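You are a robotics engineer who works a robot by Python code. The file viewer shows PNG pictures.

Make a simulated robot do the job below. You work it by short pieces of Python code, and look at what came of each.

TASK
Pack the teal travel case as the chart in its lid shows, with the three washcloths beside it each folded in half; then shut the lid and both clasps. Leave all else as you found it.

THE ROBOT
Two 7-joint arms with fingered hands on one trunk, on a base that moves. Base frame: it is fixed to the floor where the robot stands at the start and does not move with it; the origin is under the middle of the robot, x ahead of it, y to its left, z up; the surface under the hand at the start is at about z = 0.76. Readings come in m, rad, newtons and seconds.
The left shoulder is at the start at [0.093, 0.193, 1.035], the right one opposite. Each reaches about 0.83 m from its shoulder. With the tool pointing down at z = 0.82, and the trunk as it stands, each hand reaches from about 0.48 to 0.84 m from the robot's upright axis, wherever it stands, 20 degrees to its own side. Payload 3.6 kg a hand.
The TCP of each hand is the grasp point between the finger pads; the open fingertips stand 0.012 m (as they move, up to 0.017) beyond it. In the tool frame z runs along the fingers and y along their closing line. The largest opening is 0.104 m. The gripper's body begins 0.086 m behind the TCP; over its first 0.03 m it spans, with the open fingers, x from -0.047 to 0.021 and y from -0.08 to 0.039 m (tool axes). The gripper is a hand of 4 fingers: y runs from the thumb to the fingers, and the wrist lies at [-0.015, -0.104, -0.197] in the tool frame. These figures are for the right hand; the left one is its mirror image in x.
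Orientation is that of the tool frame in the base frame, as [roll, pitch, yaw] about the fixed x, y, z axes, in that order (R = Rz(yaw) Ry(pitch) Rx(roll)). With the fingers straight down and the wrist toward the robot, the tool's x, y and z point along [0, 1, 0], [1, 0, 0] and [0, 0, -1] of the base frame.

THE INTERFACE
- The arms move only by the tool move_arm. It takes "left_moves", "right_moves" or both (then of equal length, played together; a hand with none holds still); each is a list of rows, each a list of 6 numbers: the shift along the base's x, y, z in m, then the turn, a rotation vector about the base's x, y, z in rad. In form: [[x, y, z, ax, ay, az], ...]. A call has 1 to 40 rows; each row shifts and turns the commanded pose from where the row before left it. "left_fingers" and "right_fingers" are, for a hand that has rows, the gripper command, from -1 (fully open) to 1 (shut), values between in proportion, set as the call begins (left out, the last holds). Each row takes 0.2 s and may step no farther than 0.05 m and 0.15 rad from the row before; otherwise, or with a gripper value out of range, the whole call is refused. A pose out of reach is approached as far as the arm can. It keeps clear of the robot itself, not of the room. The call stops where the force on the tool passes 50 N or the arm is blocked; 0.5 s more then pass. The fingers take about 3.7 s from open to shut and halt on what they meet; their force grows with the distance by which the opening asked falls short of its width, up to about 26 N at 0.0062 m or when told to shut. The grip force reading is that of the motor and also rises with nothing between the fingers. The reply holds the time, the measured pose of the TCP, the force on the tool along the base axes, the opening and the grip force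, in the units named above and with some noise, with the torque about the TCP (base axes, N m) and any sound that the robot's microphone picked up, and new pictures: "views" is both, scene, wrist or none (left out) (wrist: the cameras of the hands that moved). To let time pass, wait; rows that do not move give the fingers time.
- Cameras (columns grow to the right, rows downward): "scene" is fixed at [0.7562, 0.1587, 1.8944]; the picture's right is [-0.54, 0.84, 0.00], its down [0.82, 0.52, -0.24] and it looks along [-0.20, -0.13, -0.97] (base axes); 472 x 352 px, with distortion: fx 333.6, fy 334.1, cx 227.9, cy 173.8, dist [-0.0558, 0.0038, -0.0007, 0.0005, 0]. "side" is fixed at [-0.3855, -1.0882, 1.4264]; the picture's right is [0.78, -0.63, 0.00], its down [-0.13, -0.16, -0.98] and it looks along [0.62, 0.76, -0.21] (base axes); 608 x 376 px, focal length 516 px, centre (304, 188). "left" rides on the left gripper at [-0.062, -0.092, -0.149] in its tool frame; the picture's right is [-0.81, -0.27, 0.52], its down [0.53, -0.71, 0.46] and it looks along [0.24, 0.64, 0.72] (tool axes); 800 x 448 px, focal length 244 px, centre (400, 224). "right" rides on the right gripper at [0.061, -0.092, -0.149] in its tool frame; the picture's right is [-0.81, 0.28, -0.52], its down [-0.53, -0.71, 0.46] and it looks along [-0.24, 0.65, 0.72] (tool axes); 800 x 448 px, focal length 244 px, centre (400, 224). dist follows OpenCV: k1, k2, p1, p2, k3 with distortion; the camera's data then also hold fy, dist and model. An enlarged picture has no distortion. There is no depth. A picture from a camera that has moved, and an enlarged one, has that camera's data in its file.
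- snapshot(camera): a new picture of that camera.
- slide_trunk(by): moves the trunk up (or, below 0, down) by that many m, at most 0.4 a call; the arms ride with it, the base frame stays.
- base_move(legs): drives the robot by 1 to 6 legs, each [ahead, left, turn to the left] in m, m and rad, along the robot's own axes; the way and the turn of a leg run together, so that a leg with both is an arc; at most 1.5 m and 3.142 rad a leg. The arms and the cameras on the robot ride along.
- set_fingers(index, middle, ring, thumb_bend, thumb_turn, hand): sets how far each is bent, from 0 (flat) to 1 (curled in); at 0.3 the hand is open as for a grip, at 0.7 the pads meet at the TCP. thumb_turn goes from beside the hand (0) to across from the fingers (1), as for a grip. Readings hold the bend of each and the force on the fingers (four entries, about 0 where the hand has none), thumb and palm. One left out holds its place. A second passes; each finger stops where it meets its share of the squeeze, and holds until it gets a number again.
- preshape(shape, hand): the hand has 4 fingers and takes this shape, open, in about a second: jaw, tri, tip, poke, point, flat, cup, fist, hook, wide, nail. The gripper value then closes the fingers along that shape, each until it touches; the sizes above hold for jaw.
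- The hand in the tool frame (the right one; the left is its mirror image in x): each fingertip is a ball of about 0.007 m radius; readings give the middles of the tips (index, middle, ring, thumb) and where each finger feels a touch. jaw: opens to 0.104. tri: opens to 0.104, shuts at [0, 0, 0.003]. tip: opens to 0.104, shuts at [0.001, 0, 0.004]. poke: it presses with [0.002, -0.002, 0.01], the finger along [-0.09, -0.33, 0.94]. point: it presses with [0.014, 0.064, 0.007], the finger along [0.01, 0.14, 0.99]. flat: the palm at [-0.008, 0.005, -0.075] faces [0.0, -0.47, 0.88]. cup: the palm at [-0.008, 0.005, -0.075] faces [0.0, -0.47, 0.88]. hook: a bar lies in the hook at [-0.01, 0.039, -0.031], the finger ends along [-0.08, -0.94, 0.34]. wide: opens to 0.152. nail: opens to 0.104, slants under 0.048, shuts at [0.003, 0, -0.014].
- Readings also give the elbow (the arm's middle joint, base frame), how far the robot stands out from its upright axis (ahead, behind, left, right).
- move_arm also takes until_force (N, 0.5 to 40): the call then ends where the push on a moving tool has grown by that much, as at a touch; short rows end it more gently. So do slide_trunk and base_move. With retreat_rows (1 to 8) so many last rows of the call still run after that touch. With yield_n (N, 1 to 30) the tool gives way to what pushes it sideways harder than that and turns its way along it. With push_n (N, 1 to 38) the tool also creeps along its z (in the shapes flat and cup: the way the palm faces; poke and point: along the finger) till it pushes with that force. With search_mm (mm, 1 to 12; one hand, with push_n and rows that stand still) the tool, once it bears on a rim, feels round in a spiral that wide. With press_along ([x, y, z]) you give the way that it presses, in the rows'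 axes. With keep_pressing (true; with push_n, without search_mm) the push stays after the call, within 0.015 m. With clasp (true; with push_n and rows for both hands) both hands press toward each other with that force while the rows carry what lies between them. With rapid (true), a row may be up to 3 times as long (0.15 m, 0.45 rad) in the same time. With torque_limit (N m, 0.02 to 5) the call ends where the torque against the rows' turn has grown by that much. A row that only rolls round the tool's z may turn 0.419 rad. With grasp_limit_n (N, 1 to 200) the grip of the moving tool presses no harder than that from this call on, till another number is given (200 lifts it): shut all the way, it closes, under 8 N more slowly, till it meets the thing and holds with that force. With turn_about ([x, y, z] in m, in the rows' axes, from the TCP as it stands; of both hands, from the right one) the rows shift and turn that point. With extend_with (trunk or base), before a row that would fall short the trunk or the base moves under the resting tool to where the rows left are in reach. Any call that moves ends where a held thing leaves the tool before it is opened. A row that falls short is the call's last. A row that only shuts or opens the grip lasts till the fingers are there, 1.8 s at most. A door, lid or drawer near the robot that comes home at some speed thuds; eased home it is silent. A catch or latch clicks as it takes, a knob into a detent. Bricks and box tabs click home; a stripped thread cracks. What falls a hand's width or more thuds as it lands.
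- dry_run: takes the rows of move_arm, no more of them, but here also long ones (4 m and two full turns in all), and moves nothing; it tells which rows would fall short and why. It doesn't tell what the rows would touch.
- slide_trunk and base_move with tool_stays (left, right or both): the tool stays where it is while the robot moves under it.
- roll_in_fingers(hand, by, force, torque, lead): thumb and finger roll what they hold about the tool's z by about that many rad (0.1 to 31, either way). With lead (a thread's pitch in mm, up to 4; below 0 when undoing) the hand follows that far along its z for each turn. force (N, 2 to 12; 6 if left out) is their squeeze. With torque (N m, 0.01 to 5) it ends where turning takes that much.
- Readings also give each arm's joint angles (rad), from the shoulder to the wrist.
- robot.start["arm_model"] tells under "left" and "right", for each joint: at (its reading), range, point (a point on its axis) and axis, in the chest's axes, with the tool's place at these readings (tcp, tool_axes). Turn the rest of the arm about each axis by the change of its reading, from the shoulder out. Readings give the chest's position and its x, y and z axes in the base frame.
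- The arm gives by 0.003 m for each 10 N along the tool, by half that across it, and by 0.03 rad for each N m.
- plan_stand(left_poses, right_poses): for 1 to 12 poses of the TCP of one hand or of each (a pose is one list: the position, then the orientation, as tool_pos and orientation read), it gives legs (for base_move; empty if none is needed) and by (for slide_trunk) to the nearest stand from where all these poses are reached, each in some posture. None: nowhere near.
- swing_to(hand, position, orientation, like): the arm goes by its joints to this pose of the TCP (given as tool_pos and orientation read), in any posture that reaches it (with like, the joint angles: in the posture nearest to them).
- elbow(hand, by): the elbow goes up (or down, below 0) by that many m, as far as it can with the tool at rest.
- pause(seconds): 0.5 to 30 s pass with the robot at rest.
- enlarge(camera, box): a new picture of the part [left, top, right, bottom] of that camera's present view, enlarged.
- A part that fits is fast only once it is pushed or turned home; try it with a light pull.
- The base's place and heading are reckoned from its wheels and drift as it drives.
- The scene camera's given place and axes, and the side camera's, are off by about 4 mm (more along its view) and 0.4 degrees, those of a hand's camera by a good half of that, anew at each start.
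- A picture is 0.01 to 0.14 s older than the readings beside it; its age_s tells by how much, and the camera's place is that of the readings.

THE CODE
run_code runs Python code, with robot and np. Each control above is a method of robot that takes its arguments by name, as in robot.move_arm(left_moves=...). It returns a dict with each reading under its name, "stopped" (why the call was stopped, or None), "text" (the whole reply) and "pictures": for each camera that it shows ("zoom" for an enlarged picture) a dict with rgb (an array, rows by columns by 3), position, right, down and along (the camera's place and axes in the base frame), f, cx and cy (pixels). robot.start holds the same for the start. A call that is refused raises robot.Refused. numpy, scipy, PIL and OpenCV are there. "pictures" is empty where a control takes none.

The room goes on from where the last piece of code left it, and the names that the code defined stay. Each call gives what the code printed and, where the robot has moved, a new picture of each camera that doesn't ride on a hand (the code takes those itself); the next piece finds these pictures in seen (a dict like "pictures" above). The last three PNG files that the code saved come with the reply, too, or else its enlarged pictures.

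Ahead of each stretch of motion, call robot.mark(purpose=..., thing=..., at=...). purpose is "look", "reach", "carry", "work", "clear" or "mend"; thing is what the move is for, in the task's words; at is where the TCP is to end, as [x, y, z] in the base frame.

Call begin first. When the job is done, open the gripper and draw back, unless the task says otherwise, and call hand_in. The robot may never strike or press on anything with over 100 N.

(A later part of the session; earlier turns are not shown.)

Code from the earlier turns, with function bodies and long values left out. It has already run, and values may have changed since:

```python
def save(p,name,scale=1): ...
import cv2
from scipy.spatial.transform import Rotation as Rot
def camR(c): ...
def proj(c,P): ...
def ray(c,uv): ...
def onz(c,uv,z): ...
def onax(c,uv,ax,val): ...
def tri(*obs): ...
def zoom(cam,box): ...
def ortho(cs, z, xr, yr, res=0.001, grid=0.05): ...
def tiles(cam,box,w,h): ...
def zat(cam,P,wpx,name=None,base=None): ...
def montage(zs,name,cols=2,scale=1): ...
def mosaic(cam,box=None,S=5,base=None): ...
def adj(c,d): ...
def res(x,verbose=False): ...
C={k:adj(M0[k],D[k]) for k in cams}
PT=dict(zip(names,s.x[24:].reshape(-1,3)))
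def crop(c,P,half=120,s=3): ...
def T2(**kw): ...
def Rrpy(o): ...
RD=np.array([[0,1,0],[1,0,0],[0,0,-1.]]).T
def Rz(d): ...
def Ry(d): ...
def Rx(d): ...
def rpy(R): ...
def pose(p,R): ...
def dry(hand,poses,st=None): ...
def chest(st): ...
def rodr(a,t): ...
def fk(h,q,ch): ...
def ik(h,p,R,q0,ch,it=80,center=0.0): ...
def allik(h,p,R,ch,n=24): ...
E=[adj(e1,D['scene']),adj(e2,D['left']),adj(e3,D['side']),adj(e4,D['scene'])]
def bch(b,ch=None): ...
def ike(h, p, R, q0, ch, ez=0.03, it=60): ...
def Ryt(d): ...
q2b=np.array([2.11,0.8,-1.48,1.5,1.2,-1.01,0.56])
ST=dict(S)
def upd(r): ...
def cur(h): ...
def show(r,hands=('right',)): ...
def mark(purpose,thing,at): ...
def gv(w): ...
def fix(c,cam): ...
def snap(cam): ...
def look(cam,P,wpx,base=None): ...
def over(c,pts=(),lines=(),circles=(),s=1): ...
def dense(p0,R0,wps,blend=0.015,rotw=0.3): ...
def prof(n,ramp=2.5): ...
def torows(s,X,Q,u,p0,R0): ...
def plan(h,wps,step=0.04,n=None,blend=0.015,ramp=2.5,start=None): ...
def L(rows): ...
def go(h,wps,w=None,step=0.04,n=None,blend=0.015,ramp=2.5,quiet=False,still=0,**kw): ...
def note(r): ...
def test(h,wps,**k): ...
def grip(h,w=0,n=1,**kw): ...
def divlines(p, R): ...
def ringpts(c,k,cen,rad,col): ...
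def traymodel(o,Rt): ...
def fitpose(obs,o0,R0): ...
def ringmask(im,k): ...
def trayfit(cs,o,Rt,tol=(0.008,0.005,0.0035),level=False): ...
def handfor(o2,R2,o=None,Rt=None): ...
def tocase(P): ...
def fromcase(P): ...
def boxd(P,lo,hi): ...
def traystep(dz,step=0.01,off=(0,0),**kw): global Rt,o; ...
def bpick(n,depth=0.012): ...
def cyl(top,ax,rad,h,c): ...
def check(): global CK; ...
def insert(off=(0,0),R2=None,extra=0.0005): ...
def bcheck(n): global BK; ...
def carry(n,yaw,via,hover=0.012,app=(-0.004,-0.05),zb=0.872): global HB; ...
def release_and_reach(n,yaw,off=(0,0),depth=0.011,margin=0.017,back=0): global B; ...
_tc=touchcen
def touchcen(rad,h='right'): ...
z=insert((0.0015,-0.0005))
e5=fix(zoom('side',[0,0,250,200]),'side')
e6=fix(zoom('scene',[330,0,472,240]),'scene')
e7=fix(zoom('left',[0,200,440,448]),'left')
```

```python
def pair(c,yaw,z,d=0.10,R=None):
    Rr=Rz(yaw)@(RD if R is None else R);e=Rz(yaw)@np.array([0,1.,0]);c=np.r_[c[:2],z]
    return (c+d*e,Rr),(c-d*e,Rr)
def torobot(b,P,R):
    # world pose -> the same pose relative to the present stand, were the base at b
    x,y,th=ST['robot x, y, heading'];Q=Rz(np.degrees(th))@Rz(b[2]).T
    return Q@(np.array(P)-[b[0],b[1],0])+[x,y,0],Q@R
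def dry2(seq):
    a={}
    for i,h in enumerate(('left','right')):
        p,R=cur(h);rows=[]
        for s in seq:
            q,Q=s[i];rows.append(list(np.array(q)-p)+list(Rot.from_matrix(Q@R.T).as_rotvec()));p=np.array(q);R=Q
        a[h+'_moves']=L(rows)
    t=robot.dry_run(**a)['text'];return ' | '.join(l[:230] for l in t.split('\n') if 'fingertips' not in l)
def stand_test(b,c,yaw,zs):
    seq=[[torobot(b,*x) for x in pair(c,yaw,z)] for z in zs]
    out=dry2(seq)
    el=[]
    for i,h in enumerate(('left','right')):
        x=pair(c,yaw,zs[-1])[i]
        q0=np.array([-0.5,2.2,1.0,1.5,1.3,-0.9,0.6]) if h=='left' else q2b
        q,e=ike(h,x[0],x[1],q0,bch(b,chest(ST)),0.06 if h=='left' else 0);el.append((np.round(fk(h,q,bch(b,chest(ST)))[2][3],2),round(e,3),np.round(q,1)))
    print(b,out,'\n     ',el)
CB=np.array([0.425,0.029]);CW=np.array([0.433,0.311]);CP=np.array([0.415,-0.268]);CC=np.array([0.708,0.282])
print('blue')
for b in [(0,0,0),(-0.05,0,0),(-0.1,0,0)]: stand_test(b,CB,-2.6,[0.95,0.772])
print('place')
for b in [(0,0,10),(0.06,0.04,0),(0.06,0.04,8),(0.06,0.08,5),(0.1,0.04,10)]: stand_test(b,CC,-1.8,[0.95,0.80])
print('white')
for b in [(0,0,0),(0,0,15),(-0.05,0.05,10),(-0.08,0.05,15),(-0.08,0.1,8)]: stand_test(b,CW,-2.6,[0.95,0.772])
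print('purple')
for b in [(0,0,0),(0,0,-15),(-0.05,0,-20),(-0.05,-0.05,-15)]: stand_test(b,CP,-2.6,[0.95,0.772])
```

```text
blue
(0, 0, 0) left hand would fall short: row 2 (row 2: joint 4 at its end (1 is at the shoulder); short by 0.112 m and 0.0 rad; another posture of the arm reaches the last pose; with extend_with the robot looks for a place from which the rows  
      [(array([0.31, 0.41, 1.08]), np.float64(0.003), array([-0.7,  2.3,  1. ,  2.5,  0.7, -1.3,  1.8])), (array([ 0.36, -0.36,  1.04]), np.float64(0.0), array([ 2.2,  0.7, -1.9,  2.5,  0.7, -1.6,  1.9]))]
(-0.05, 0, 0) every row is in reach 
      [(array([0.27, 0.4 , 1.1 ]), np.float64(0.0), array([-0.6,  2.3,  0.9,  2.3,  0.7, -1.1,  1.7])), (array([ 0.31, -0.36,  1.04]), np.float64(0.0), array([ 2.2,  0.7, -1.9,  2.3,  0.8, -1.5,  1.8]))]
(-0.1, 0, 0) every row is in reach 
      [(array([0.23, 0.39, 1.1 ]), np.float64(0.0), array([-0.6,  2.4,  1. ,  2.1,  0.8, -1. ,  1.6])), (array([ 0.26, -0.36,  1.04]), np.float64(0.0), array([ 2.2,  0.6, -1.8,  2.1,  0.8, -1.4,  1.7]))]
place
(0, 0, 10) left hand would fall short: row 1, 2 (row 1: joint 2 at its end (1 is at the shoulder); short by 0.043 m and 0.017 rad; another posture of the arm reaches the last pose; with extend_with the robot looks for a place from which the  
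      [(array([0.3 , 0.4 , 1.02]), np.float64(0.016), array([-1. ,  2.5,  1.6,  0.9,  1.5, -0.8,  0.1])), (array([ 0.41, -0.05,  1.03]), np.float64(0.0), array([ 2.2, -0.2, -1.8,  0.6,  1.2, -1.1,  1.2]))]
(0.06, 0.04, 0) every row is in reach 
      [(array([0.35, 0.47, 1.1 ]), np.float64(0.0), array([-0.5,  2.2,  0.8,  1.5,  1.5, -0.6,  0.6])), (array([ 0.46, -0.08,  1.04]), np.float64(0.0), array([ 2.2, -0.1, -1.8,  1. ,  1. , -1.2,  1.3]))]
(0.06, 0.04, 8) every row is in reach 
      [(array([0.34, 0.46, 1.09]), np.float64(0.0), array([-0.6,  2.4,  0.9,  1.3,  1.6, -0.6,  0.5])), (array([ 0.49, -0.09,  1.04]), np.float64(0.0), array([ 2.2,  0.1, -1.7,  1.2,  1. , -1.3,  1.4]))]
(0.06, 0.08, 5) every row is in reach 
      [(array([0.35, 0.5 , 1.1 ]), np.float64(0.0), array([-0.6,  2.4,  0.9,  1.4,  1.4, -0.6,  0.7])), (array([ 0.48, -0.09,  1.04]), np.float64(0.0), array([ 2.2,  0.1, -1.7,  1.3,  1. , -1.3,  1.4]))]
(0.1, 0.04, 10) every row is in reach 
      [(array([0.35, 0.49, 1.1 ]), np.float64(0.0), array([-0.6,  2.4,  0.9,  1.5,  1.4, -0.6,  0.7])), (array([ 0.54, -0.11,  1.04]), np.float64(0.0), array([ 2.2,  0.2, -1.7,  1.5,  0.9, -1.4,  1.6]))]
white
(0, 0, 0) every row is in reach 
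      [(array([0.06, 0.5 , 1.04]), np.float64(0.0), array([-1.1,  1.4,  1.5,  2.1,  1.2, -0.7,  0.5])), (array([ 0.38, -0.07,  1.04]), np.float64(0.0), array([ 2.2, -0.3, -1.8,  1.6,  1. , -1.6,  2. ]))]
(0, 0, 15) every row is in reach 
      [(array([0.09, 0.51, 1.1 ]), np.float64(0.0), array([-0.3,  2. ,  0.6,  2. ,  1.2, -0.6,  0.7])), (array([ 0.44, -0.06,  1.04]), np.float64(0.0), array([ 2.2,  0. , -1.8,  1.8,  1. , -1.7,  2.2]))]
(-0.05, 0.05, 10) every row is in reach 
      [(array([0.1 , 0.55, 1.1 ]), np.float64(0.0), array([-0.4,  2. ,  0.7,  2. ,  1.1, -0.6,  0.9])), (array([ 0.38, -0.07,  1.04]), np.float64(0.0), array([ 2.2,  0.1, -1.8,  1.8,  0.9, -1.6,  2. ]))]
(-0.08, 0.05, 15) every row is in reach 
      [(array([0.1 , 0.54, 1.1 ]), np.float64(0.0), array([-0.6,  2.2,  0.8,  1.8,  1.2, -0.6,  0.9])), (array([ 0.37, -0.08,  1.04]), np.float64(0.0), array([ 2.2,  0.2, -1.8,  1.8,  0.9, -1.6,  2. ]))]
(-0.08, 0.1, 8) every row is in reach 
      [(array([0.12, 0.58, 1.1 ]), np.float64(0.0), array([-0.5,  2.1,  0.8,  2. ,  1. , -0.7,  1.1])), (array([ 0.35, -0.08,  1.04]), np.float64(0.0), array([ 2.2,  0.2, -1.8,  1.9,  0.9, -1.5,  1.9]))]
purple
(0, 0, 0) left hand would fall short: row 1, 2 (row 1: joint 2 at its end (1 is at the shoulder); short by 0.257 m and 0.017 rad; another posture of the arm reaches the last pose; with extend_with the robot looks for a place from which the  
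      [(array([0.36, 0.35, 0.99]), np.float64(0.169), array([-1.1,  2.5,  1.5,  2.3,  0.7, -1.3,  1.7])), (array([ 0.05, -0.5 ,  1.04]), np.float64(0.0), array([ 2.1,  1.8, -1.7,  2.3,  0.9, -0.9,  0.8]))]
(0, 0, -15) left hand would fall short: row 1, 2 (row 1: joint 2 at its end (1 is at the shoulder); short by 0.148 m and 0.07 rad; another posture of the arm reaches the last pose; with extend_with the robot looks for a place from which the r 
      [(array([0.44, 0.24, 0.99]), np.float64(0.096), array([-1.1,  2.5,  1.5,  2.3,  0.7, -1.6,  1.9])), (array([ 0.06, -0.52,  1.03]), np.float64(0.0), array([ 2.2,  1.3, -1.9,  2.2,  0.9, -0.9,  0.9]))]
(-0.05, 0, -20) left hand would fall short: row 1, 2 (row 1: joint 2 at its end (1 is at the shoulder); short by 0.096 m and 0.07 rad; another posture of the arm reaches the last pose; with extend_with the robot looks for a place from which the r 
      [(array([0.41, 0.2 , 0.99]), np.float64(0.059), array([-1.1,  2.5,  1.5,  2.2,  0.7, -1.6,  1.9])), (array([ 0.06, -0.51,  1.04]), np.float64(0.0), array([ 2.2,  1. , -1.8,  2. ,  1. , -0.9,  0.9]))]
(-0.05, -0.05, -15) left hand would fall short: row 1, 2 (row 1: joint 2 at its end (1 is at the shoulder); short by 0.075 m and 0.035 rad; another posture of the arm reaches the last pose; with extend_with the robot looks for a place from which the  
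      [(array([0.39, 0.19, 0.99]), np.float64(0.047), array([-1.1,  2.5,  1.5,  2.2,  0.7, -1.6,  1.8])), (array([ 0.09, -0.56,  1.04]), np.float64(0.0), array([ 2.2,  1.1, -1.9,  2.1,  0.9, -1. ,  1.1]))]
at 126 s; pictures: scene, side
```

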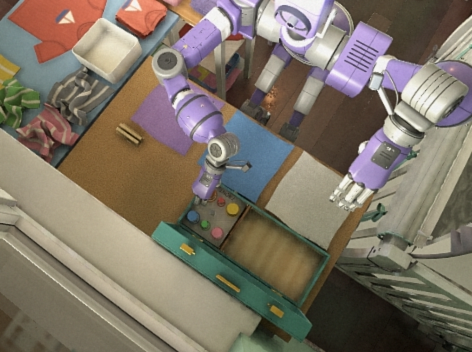

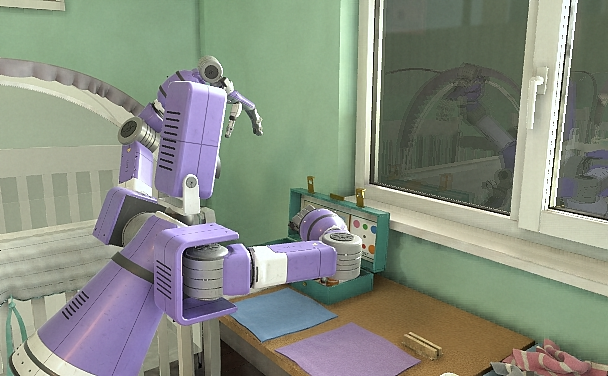

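```python
for b in [(-0.05,-0.02,-35),(-0.03,-0.04,-40),(-0.06,-0.06,-32),(-0.1,-0.05,-32),(-0.02,-0.06,-42)]: stand_test(b,CP,-2.6,[0.95,0.772])
for b in [(0.04,0.0,3),(0.05,0.02,3),(0.03,0.02,5)]:
    stand_test(b,CW,-2.6,[0.95,0.772]);stand_test(b,CC,-1.8,[0.95,0.80])
for b in [(-0.06,0.0,0),(-0.07,0.01,0)]: stand_test(b,CB,-2.6,[0.95,0.772])
```

```text
(-0.05, -0.02, -35) every row is in reach 
      [(array([0.44, 0.08, 1.1 ]), np.float64(0.0), array([-0.7,  2.5,  1. ,  2.3,  1. , -1.5,  2.3])), (array([ 0.06, -0.51,  1.04]), np.float64(0.0), array([ 2.2,  0.6, -1.8,  1.8,  1. , -0.9,  0.9]))]
(-0.03, -0.04, -40) every row is in reach 
      [(array([0.47, 0.06, 1.1 ]), np.float64(0.0), array([-0.6,  2.3,  0.9,  2.5,  0.9, -1.6,  2.4])), (array([ 0.06, -0.52,  1.04]), np.float64(0.0), array([ 2.2,  0.5, -1.8,  1.8,  1. , -0.9,  0.9]))]
(-0.06, -0.06, -32) every row is in reach 
      [(array([0.43, 0.09, 1.1 ]), np.float64(0.0), array([-0.6,  2.4,  1. ,  2.3,  0.9, -1.5,  2.2])), (array([ 0.08, -0.54,  1.04]), np.float64(0.0), array([ 2.2,  0.6, -1.8,  1.8,  1. , -0.9,  1. ]))]
(-0.1, -0.05, -32) every row is in reach 
      [(array([0.39, 0.1 , 1.1 ]), np.float64(0.0), array([-0.6,  2.4,  1. ,  2.2,  0.9, -1.4,  2.1])), (array([ 0.06, -0.52,  1.04]), np.float64(0.0), array([ 2.2,  0.5, -1.8,  1.7,  1.1, -0.9,  0.9]))]
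(-0.02, -0.06, -42) left hand would fall short: row 2 (row 2: joint 4 at its end (1 is at the shoulder); short by 0.173 m and 0.0 rad; the last pose is in reach with the trunk moved by 0.05 m; with extend_with the robot looks for a place from which t 
      [(array([0.49, 0.06, 1.04]), np.float64(0.018), array([-0.9,  2.2,  1.2,  2.5,  0.9, -1.8,  2.2])), (array([ 0.07, -0.54,  1.04]), np.float64(0.0), array([ 2.2,  0.4, -1.8,  1.9,  1. , -0.9,  1. ]))]
(0.04, 0.0, 3) every row is in reach 
      [(array([0.06, 0.51, 1.04]), np.float64(0.0), array([-1.1,  1.3,  1.5,  2.2,  1.1, -0.7,  0.5])), (array([ 0.43, -0.06,  1.04]), np.float64(0.0), array([ 2.2, -0.3, -1.8,  1.7,  1. , -1.7,  2.1]))]
(0.04, 0.0, 3) every row is in reach 
      [(array([0.34, 0.42, 1.09]), np.float64(0.0), array([-0.6,  2.3,  0.8,  1.2,  1.8, -0.6,  0.3])), (array([ 0.43, -0.06,  1.03]), np.float64(0.0), array([ 2.2, -0.3, -1.8,  0.7,  1.1, -1.2,  1.2]))]
(0.05, 0.02, 3) every row is in reach 
      [(array([0.07, 0.52, 1.04]), np.float64(0.0), array([-1.1,  1.3,  1.5,  2.3,  1.1, -0.8,  0.6])), (array([ 0.44, -0.05,  1.04]), np.float64(0.0), array([ 2.2, -0.2, -1.8,  1.8,  1. , -1.7,  2.2]))]
(0.05, 0.02, 3) every row is in reach 
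      [(array([0.34, 0.45, 1.1 ]), np.float64(0.0), array([-0.6,  2.3,  0.8,  1.3,  1.7, -0.6,  0.4])), (array([ 0.45, -0.08,  1.04]), np.float64(0.0), array([ 2.2, -0.2, -1.8,  0.9,  1.1, -1.2,  1.3]))]
(0.03, 0.02, 5) every row is in reach 
      [(array([0.07, 0.53, 1.04]), np.float64(0.0), array([-1.1,  1.5,  1.5,  2.2,  1.1, -0.8,  0.6])), (array([ 0.43, -0.06,  1.04]), np.float64(0.0), array([ 2.2, -0.2, -1.8,  1.8,  1. , -1.7,  2.2]))]
(0.03, 0.02, 5) every row is in reach 
      [(array([0.34, 0.43, 1.09]), np.float64(0.0), array([-0.6,  2.4,  0.8,  1.2,  1.9, -0.6,  0.3])), (array([ 0.44, -0.07,  1.04]), np.float64(0.0), array([ 2.2, -0.1, -1.8,  0.9,  1.1, -1.2,  1.3]))]
(-0.06, 0.0, 0) every row is in reach 
      [(array([0.26, 0.4 , 1.1 ]), np.float64(0.0), array([-0.6,  2.3,  0.9,  2.3,  0.8, -1.1,  1.7])), (array([ 0.3 , -0.36,  1.04]), np.float64(0.0), array([ 2.2,  0.7, -1.9,  2.3,  0.8, -1.4,  1.8]))]
(-0.07, 0.01, 0) every row is in reach 
      [(array([0.26, 0.4 , 1.1 ]), np.float64(0.0), array([-0.6,  2.4,  1. ,  2.2,  0.8, -1.1,  1.7])), (array([ 0.28, -0.36,  1.04]), np.float64(0.0), array([ 2.2,  0.7, -1.8,  2.2,  0.8, -1.4,  1.7]))]
at 126 s; pictures: scene, side
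```

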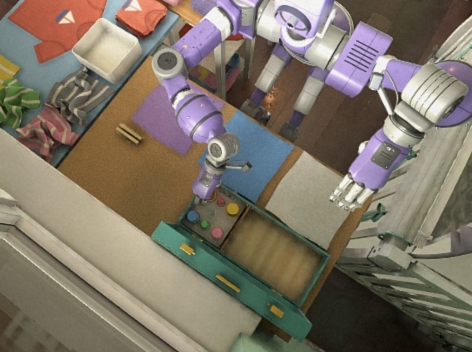

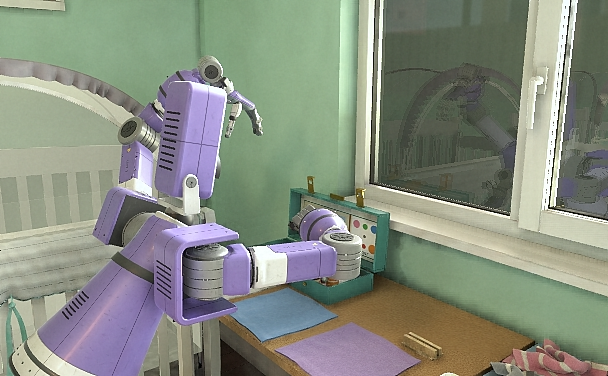

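```python
def plan2(wl,wr,step=0.04,blend=0.015,ramp=3,n=None):
    m=n or 1
    while True:
        a=plan('left',wl,step,m,blend,ramp);b=plan('right',wr,step,m,blend,ramp)
        if len(a)==len(b)==m and (n or max(np.linalg.norm(a[:,:3],axis=1).max(),np.linalg.norm(b[:,:3],axis=1).max())<=step): return a,b
        m+=1
def go2(wl,wr,w=None,step=0.04,blend=0.015,ramp=3,n=None,dry=True,**kw):
    a,b=plan2(wl,wr,step,blend,ramp,n)
    if dry:
        t=robot.dry_run(left_moves=L(a),right_moves=L(b))['text']
        if 'short' in t: print(t);return None
    k={}
    if w is not None: k=dict(left_fingers=gv(w),right_fingers=gv(w))
    r=upd(robot.move_arm(left_moves=L(a),right_moves=L(b),**k,**kw));show(r,('left','right'));note(r)
    print('elbows',ST['left_elbow'],ST['right_elbow'])
    return r
def drive(b):
    x,y,th=ST['robot x, y, heading'];d=Rz(np.degrees(th)).T@np.array([b[0]-x,b[1]-y,0]);a=np.radians(b[2])-th
    if abs(a)>1e-3:  # an arc: undo the turn's effect on the way
        M=np.array([[np.sin(a),np.cos(a)-1],[1-np.cos(a),np.sin(a)]])/a;d[:2]=np.linalg.solve(M,d[:2])
    r=upd(robot.base_move(legs=[[float(d[0]),float(d[1]),float(a)]]));show(r,('left','right'));note(r);print('base',ST['robot x, y, heading']);return r
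# cloth outline from the first map
def clothinfo(k):
    im=ortho(C['scene'],0.765,(0.27,0.60),(-0.45,0.48),res=0.001,grid=0)
    hsv=cv2.cvtColor(im,cv2.COLOR_RGB2HSV).astype(int);H,Sa,V=hsv[...,0],hsv[...,1],hsv[...,2]
    m={'b':(H>95)&(H<115)&(Sa>60),'p':(H>130)&(H<160)&(Sa>40),'w':(Sa<70)&(V>110)&(H<40)}[k].astype(np.uint8)
    m=cv2.morphologyEx(m,cv2.MORPH_OPEN,np.ones((5,5)));n,lab,st,_=cv2.connectedComponentsWithStats(m);m=lab==1+np.argmax(st[1:,4])
    r,c=np.nonzero(m);x=0.60-r*0.001;y=0.48-c*0.001
    print(k,'centre',x.mean(),y.mean())
    for yy in np.linspace(y.min()+0.02,y.max()-0.02,7):
        s=np.abs(y-yy)<0.002;print('  y %.3f x %.3f..%.3f mid %.4f'%(yy,x[s].min(),x[s].max(),(x[s].min()+x[s].max())/2))
    s=np.abs(x-x.mean())<0.002;print('  y range',y[s].min(),y[s].max())
for k in 'bpw': clothinfo(k)
BB=(-0.07,0.0,0)
hl,hr=[torobot(BB,*x) for x in pair(CB,-2.4,0.865)]
p,R=cur('right')
mark('reach','blue washcloth',np.r_[CB,0.775])
upd(robot.preshape(shape='tri',hand='left'))
r=go2([hl],[(p+[0,0,0.055],R),(p+[-0.06,-0.035,0.065],R),hr],w=0.05,step=0.04)
if r and not r['stopped']: drive(BB)
```

```text
b centre 0.4297033158813264 0.02706762652705058
  y -0.082 x 0.295..0.545 mid 0.4200
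  y -0.045 x 0.302..0.548 mid 0.4250
  y -0.008 x 0.305..0.555 mid 0.4300
  y 0.029 x 0.306..0.559 mid 0.4325
  y 0.066 x 0.308..0.558 mid 0.4330
  y 0.103 x 0.311..0.556 mid 0.4335
  y 0.140 x 0.309..0.557 mid 0.4330
  y range -0.10099999999999998 0.15199999999999997
p centre 0.41999149590993756 -0.2719862800680327
  y -0.381 x 0.286..0.535 mid 0.4105
  y -0.344 x 0.292..0.539 mid 0.4155
  y -0.307 x 0.296..0.546 mid 0.4210
  y -0.270 x 0.297..0.549 mid 0.4230
  y -0.233 x 0.299..0.548 mid 0.4235
  y -0.196 x 0.302..0.546 mid 0.4240
  y -0.159 x 0.299..0.548 mid 0.4235
  y range -0.4 -0.14700000000000002
w centre 0.4346779623893113 0.31571474389060983
  y 0.202 x 0.303..0.554 mid 0.4285
  y 0.245 x 0.311..0.558 mid 0.4345
  y 0.287 x 0.314..0.566 mid 0.4400
  y 0.330 x 0.315..0.567 mid 0.4410
  y 0.373 x 0.294..0.565 mid 0.4295
  y 0.415 x 0.303..0.565 mid 0.4340
  y 0.458 x 0.315..0.379 mid 0.3470
  y range 0.183 0.437
t 129.9 stopped None
left [0.4979 0.129  0.8649] rot [-0.2 -0.1 -2.4] F [0.1, 0.1, -0.2] T [-0.02, 0.0, -0.01] w 0.0492 g 0.1 ff [0.0, 0.0, 0.0, 0.1, 0.1, 0.0] q [-0.319, 2.337, 0.942, 2.276, 1.103, -1.079, 1.557]
right [ 0.4896 -0.0713  0.8645] rot [-0.2 -0.  -2.7] F [0.0, 0.4, 0.0] T [-0.05, 0.0, -0.03] w 0.048 g 0.2 ff [0.1, 0.1, 0.0, 0.1, 0.1, 0.0] q [2.194, 0.686, -1.482, 2.243, 0.976, -1.651, 1.555]
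  > left joints allow a turn about the tool's z of: [2.618, -0.873]
  > right joints allow a turn about the tool's z of: [2.094, -4.189]
elbows [0.292, 0.401, 1.161] [0.353, -0.368, 1.04]
t 131.2 stopped None
left [0.4296 0.1273 0.8651] rot [-0.2 -0.1 -2.5] F [0.1, 0.0, -0.2] T [0.0, 0.01, -0.02] w 0.0492 g 0.0 ff [0.1, 0.0, 0.1, 0.0, 0.1, 0.1] q [-0.321, 2.337, 0.942, 2.276, 1.103, -1.079, 1.559]
right [ 0.4213 -0.0727  0.8649] rot [-0.2 -0.  -2.8] F [-0.1, 0.2, 0.1] T [-0.03, -0.02, -0.02] w 0.048 g 0.1 ff [0.0, 0.0, 0.1, 0.1, 0.1, 0.0] q [2.194, 0.684, -1.482, 2.243, 0.976, -1.651, 1.555]
base [-0.0721, 0.001, -0.004]
at 131 s; pictures: scene, side
```

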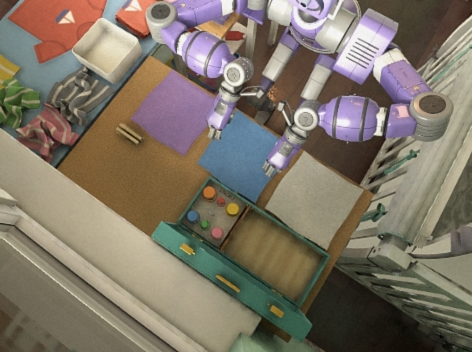

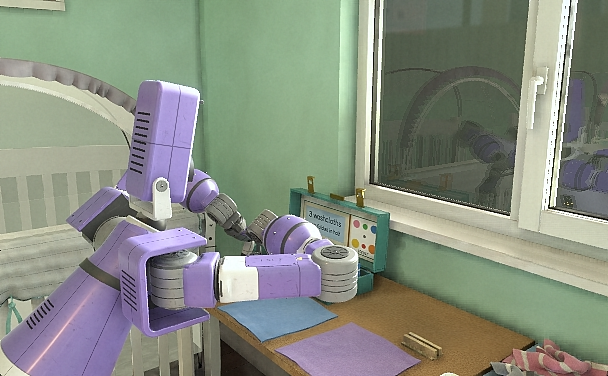

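```python
def caselines():
    Ls=[]
    Ls.append(fromcase([[0,0,.82],[0,.468,.82],[.188,.468,.82],[.188,0,.82],[0,0,.82]]))
    Ls.append(fromcase([[0,0,.82],[0,0,.76],[0,.468,.76],[0,.468,.82]]))
    return Ls
OFF=np.zeros(3)   # told = Rz(OFF[2]) world + OFF[:2]
def told(P): return np.array(P,float)@Rz(OFF[2]).T+[OFF[0],OFF[1],0]
def driftview(name='a.png',extra=()):
    global HL,HR
    HL=fix(mosaic('left',None,2),'left');HR=fix(mosaic('right',None,2),'right')
    pts=[PT[k] for k in ('db','dg','dk','do','dp','dr','dy')]+list(extra)
    montage([over(z,pts=told(pts),lines=[told(l) for l in caselines()]) for z in (HL,HR)],name,cols=1)
driftview(extra=[PT['bFL'],PT['bFR'],PT['wFR'],PT['pFL'],PT['bNL'],PT['bNR']])
```

```text
at 131 s; pictures: a.png
```

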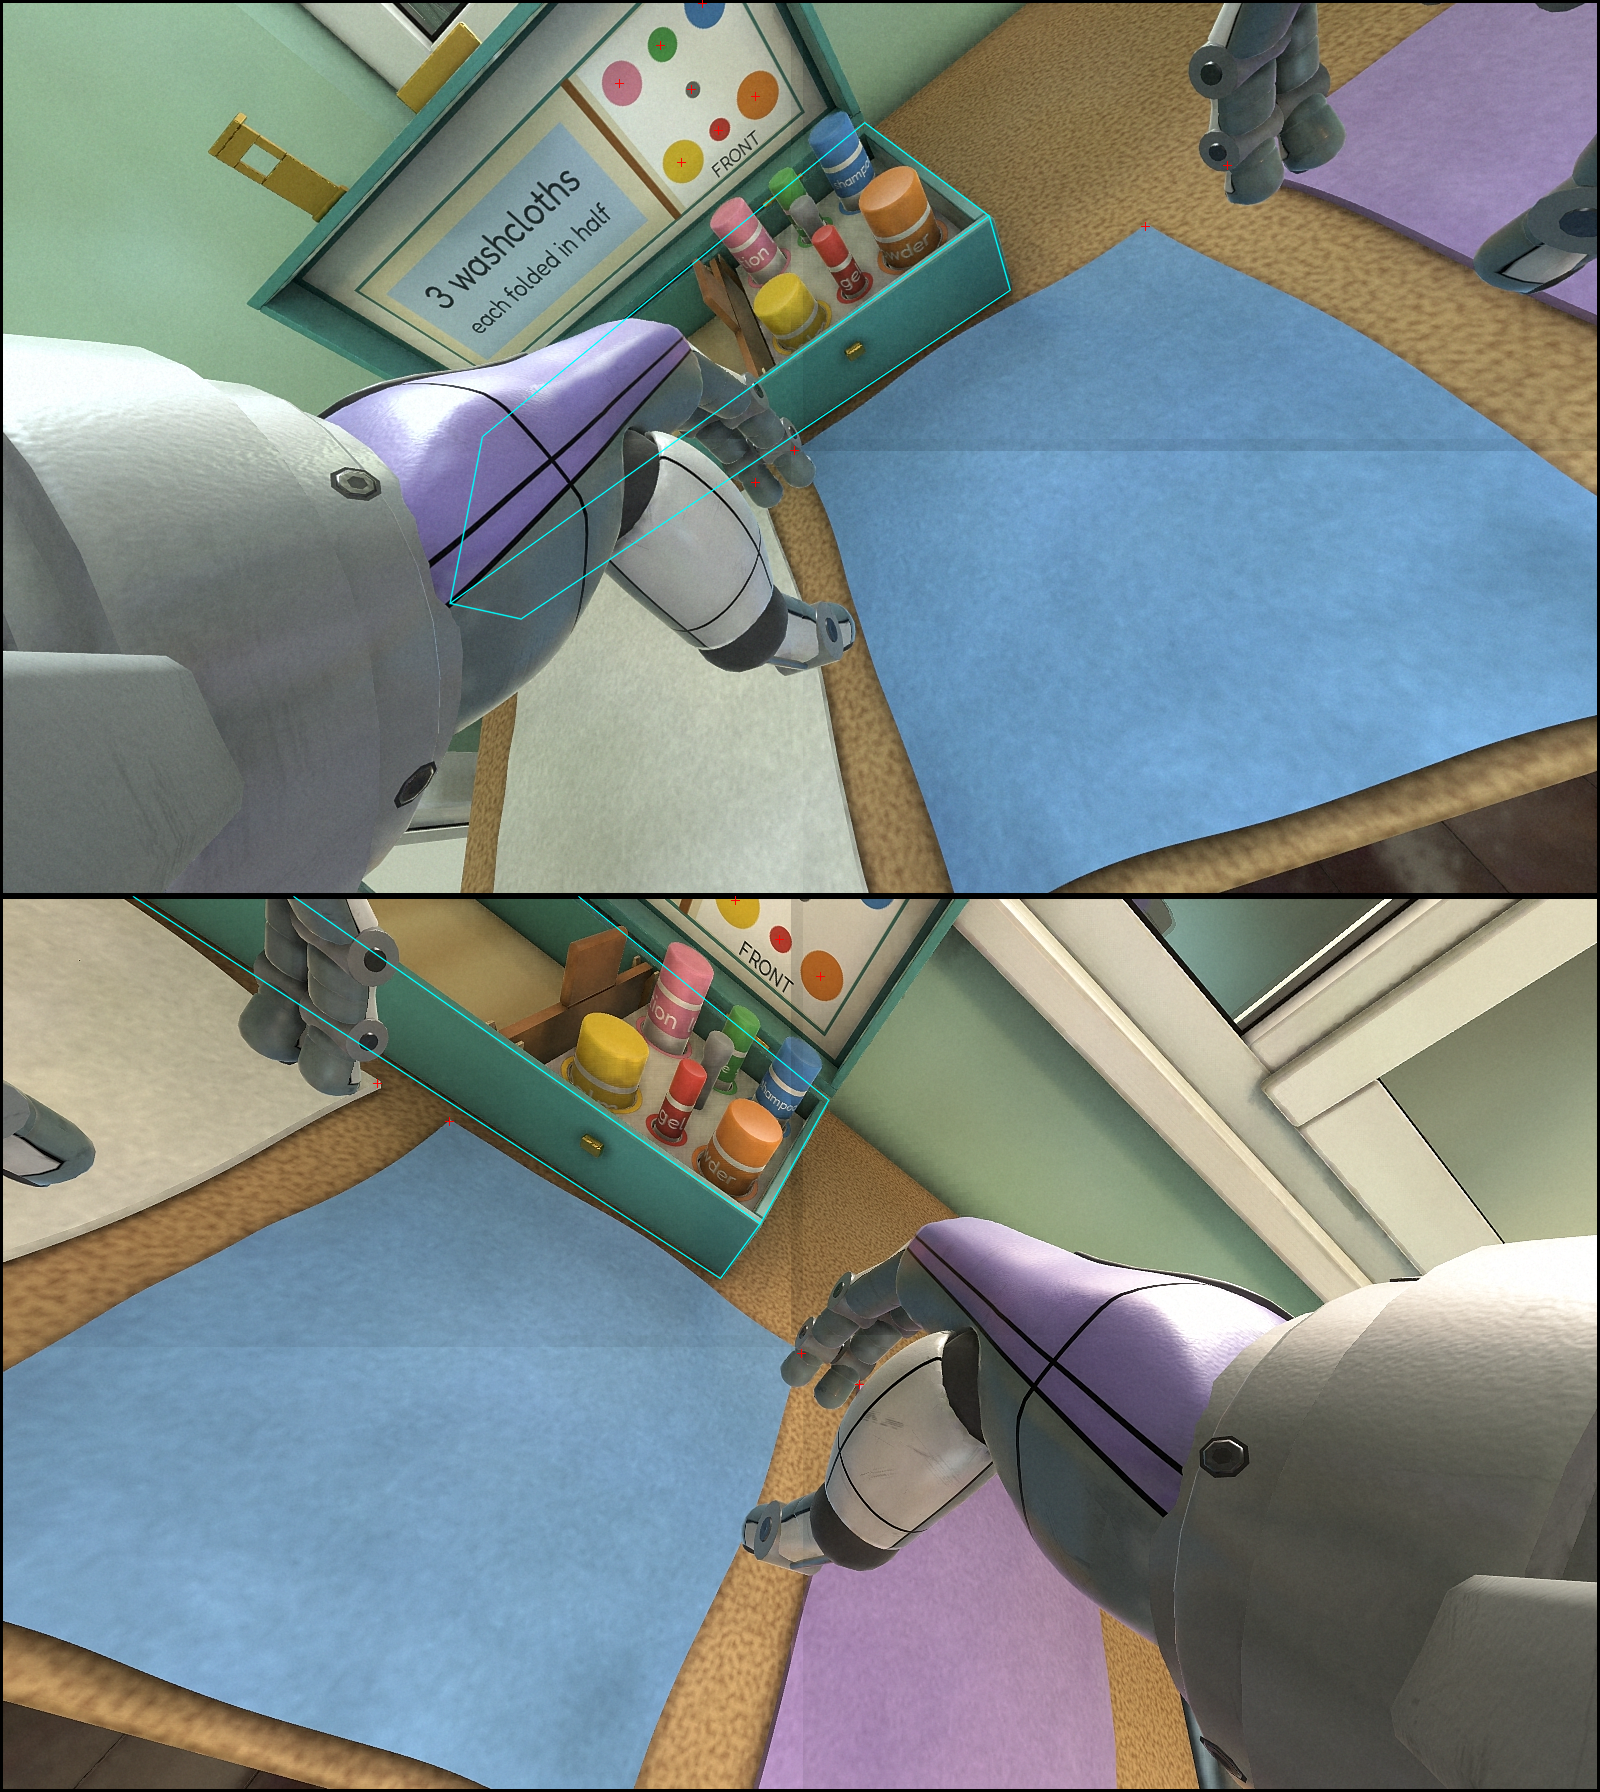

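```python
print(ST['left_fingertips'],ST['right_fingertips'])
RP=Ry(-1.2)@RD
print('thumb/finger heights',(RP@np.array(ST['right_fingertips']).T).T[:,2])
def pinchdown(pl,pr,yaw,z=0.778):
    R=Rz(yaw+OFF[2])@RP
    ql=told(np.r_[pl,z]);qr=told(np.r_[pr,z])
    r=go2([(ql+[0,0,0.02],R),(ql,R)],[(qr+[0,0,0.02],R),(qr,R)],step=0.025,blend=0.005,ramp=2)
    r=upd(robot.move_arm(left_moves=[[0.]*6]*4,right_moves=[[0.]*6]*4,push_n=4));show(r,('left','right'));note(r)
def views(name='a.png',P=None,w=(400,400,130,130)):
    P=(cur('left')[0]+cur('right')[0])/2 if P is None else P
    global VW
    VW=[snap('left'),snap('right'),look('side',P,w[2]),look('scene',P,w[3])]
    montage(VW,name)
pinchdown((0.4330,0.127),(0.4212,-0.075),-3.0)
views()
```

```text
[[-0.0078, 0.032, 0.0034], [0.0095, 0.0317, 0.0038], [0.0248, -0.007, -0.0549], [-0.0001, -0.0336, 0.0031]] [[0.0089, 0.0331, 0.0046], [-0.0096, 0.0319, 0.0037], [-0.0249, -0.0073, -0.0551], [-0.0004, -0.0317, 0.0033]]
thumb/finger heights [-0.0039 -0.003   0.0549 -0.004 ]
t 133.0 stopped None
left [0.4329 0.1269 0.7779] rot [ 0.  -1.1 -3. ] F [0.0, -0.1, -0.1] T [0.0, 0.0, 0.0] w 0.0492 g 0.0 ff [0.0, 0.0, 0.0, 0.1, 0.0, 0.0] q [-0.546, 2.382, 0.86, 2.253, 0.761, -1.045, 1.745]
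right [ 0.4216 -0.0752  0.7773] rot [-0.1 -1.2 -2.8] F [0.0, 0.2, 0.0] T [-0.04, -0.01, -0.01] w 0.048 g 0.0 ff [0.0, 0.0, 0.0, 0.0, 0.0, 0.0] q [2.026, 0.695, -1.628, 2.238, 0.696, -1.55, 1.621]
  > left joints allow a turn about the tool's z of: [0.873, -0.873]
  > right joints allow a turn about the tool's z of: [1.396, -4.189]
elbows [0.255, 0.39, 1.114] [0.278, -0.371, 0.993]
t 134.3 stopped None
left [0.4332 0.1267 0.7751] rot [ 0.  -1.1 -2.9] F [-0.1, 0.1, 4.3] T [0.04, 0.09, 0.02] w 0.0496 g 0.0 ff [0.0, 0.0, 0.1, 0.0, 0.0, 0.0] q [-0.557, 2.386, 0.859, 2.248, 0.752, -1.044, 1.751]
right [ 0.4218 -0.0752  0.7744] rot [ 0.  -1.2 -2.8] F [-0.3, 0.4, 2.6] T [-0.05, 0.0, -0.02] w 0.05 g 0.1 ff [0.0, 0.0, 0.0, 0.0, 0.0, 0.0] q [2.018, 0.695, -1.632, 2.232, 0.688, -1.545, 1.621]
  > left_mean force: [0.13, 0.04, 2.19]
  > right_mean force: [-0.16, 0.27, 1.91]
  > left joints allow a turn about the tool's z of: [0.873, -0.873]
  > right joints allow a turn about the tool's z of: [1.396, -4.189]
at 134 s; pictures: scene, side, a.png
```

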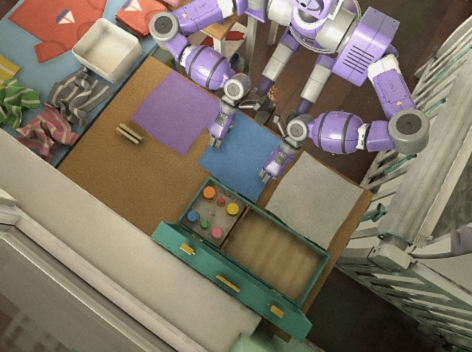

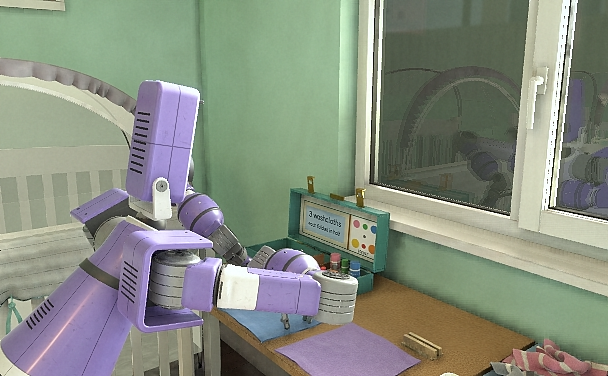

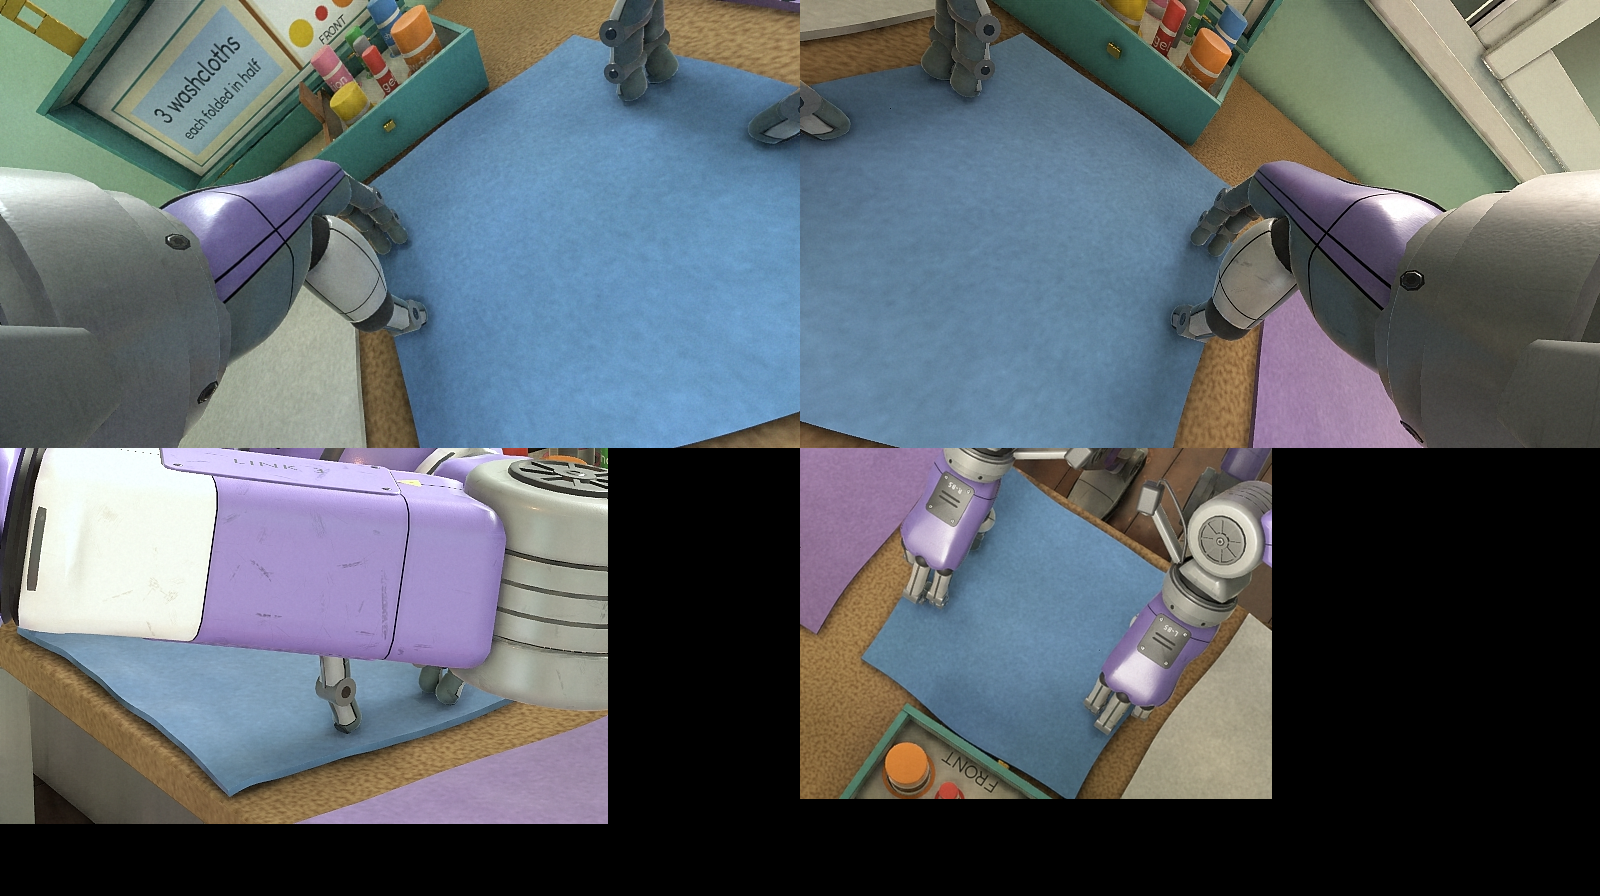

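```python
mark('work','blue washcloth',np.r_[CB,0.775])
a=[[0,0,0,0,np.radians(0.6),0]]+[[0.]*6]*10;b=[[0.]*6]*11
r=upd(robot.move_arm(left_moves=L(a),right_moves=L(b),left_fingers=1,right_fingers=1,push_n=4,grasp_limit_n=200));show(r,('left','right'));note(r)
print(ST['left_fingertips'],ST['right_fingertips'])
views()
```

```text
t 137.0 stopped None
left [0.4335 0.1268 0.775 ] rot [-0.4 -0.8 -2.9] F [0.0, -1.9, 2.9] T [0.02, 0.04, 0.01] w 0.0 g 25.6 ff [0.0, 0.0, 0.0, 0.1, 0.1, 0.0] q [-0.555, 2.382, 0.859, 2.243, 0.761, -1.033, 1.745]
right [ 0.4212 -0.074   0.776 ] rot [ 0.1 -1.2 -2.7] F [-0.8, 1.4, 6.2] T [-0.04, 0.03, 0.0] w 0.002 g 26.7 ff [0.0, 0.0, 0.0, 0.0, 0.0, 0.1] q [2.019, 0.693, -1.627, 2.236, 0.689, -1.546, 1.621]
  > left_mean force: [0.52, -0.45, 4.12]
  > right_mean force: [-0.06, 0.76, 4.56]
  > left joints allow a turn about the tool's z of: [0.873, -0.873]
  > right joints allow a turn about the tool's z of: [1.396, -4.189]
[[-0.0075, 0.0013, 0.0041], [0.0088, 0.0032, 0.0041], [0.0254, -0.0073, -0.0564], [0.0005, -0.0143, 0.0032]] [[0.0077, -0.0016, 0.0023], [-0.0092, 0.0007, 0.0014], [-0.0249, -0.0071, -0.0609], [0.0016, -0.018, 0.0028]]
at 137 s; pictures: scene, side, a.png
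```

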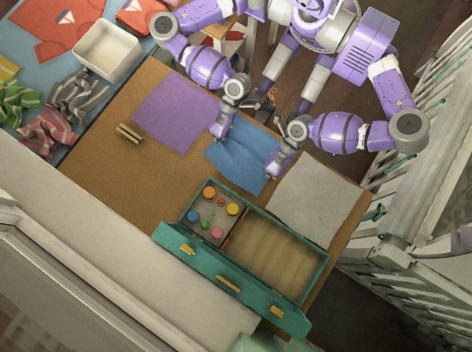

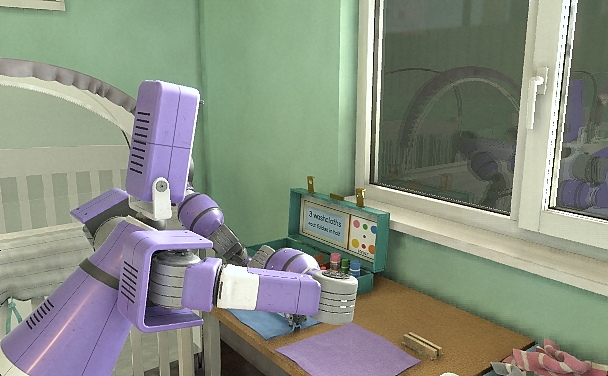

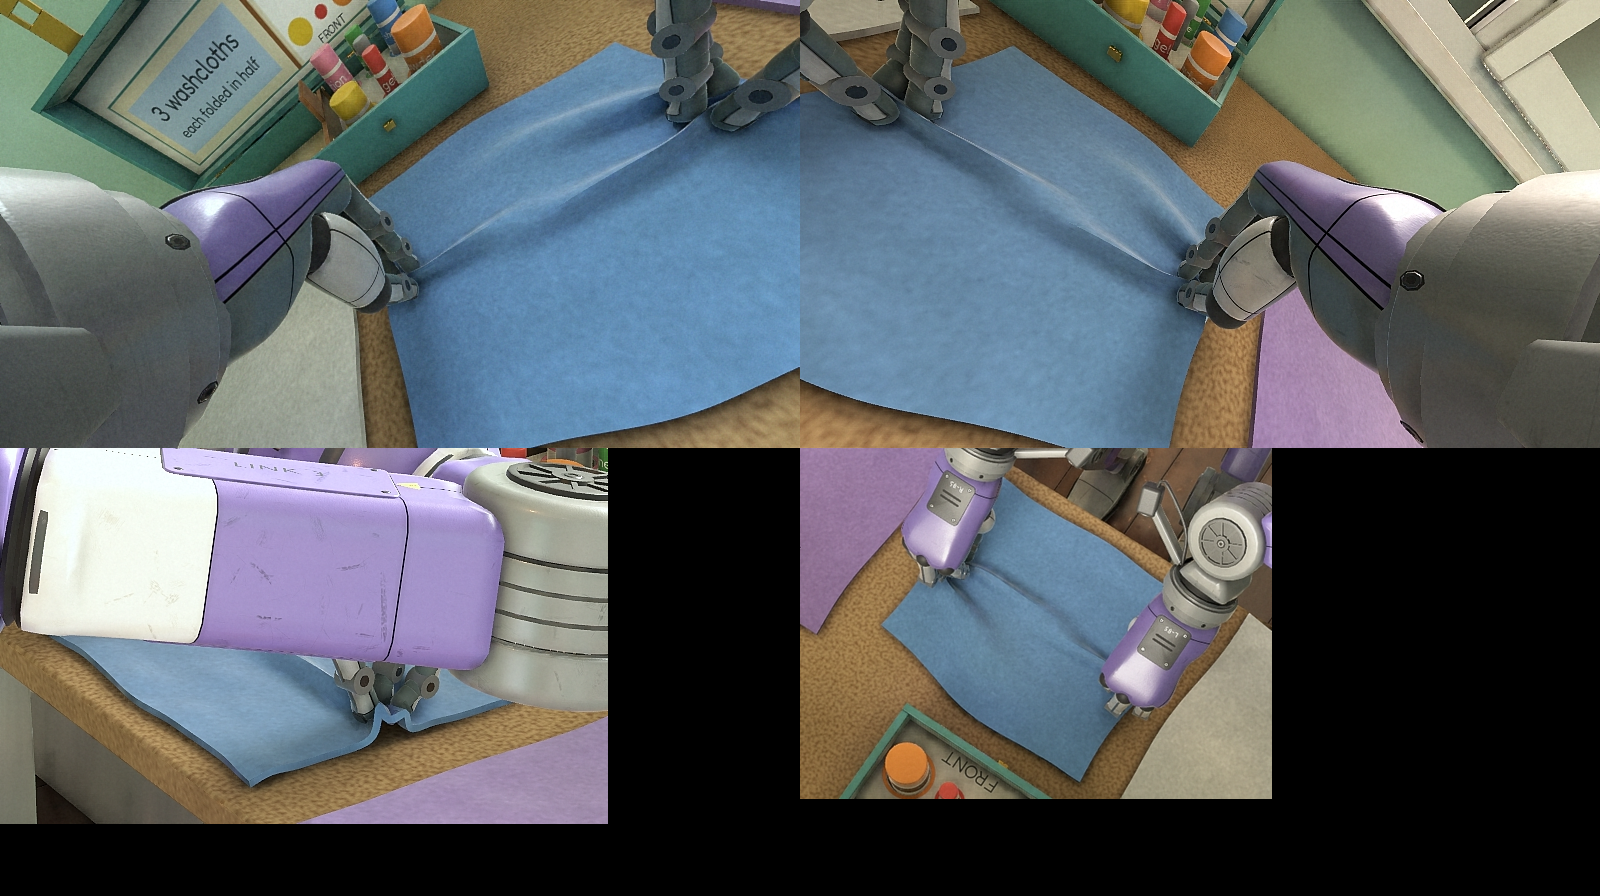

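```python
sc1=fix(mosaic('scene',[170,80,320,230],4),'scene')
def pinchpt(h):
    p,R=cur(h);F=np.array(ST[h+'_fingertips']);return p+R@((F[0]+F[1])/4+F[3]/2)
print(pinchpt('left'),pinchpt('right'))
im=ortho(sc1,0.765,(0.27,0.60),(-0.14,0.2),res=0.0005,grid=0.02)
save(im,'b.png')
pl,Rl=cur('left');pr,Rr=cur('right')
r=go2([(pl+[0,0,0.15],Rl)],[(pr+[0,0,0.15],Rr)],step=0.022,ramp=3)
views(w=(0,0,130,150))
```

```text
[0.4276 0.1277 0.7713] [ 0.4121 -0.0731  0.7735]
t 139.6 stopped None
left [0.4331 0.1272 0.9237] rot [-0.3 -0.7 -2.9] F [-0.1, -2.0, -0.3] T [0.02, -0.01, 0.03] w 0.0 g 26.0 ff [0.1, 0.0, 0.0, 0.0, 0.0, 0.0] q [-0.178, 2.33, 0.984, 2.234, 1.307, -1.094, 1.422]
right [ 0.4211 -0.0743  0.9229] rot [-0.  -1.2 -2.7] F [0.3, 1.7, -0.3] T [0.0, 0.01, 0.01] w 0.0 g 25.9 ff [0.0, 0.0, 0.1, 0.1, 0.1, 0.0] q [2.295, 0.681, -1.384, 2.227, 1.108, -1.714, 1.513]
  > left joints allow a turn about the tool's z of: [2.443, -0.873]
  > right joints allow a turn about the tool's z of: [2.094, -4.189]
elbows [0.203, 0.401, 1.188] [0.283, -0.368, 1.069]
at 142 s; pictures: scene, side, b.png, a.png
```

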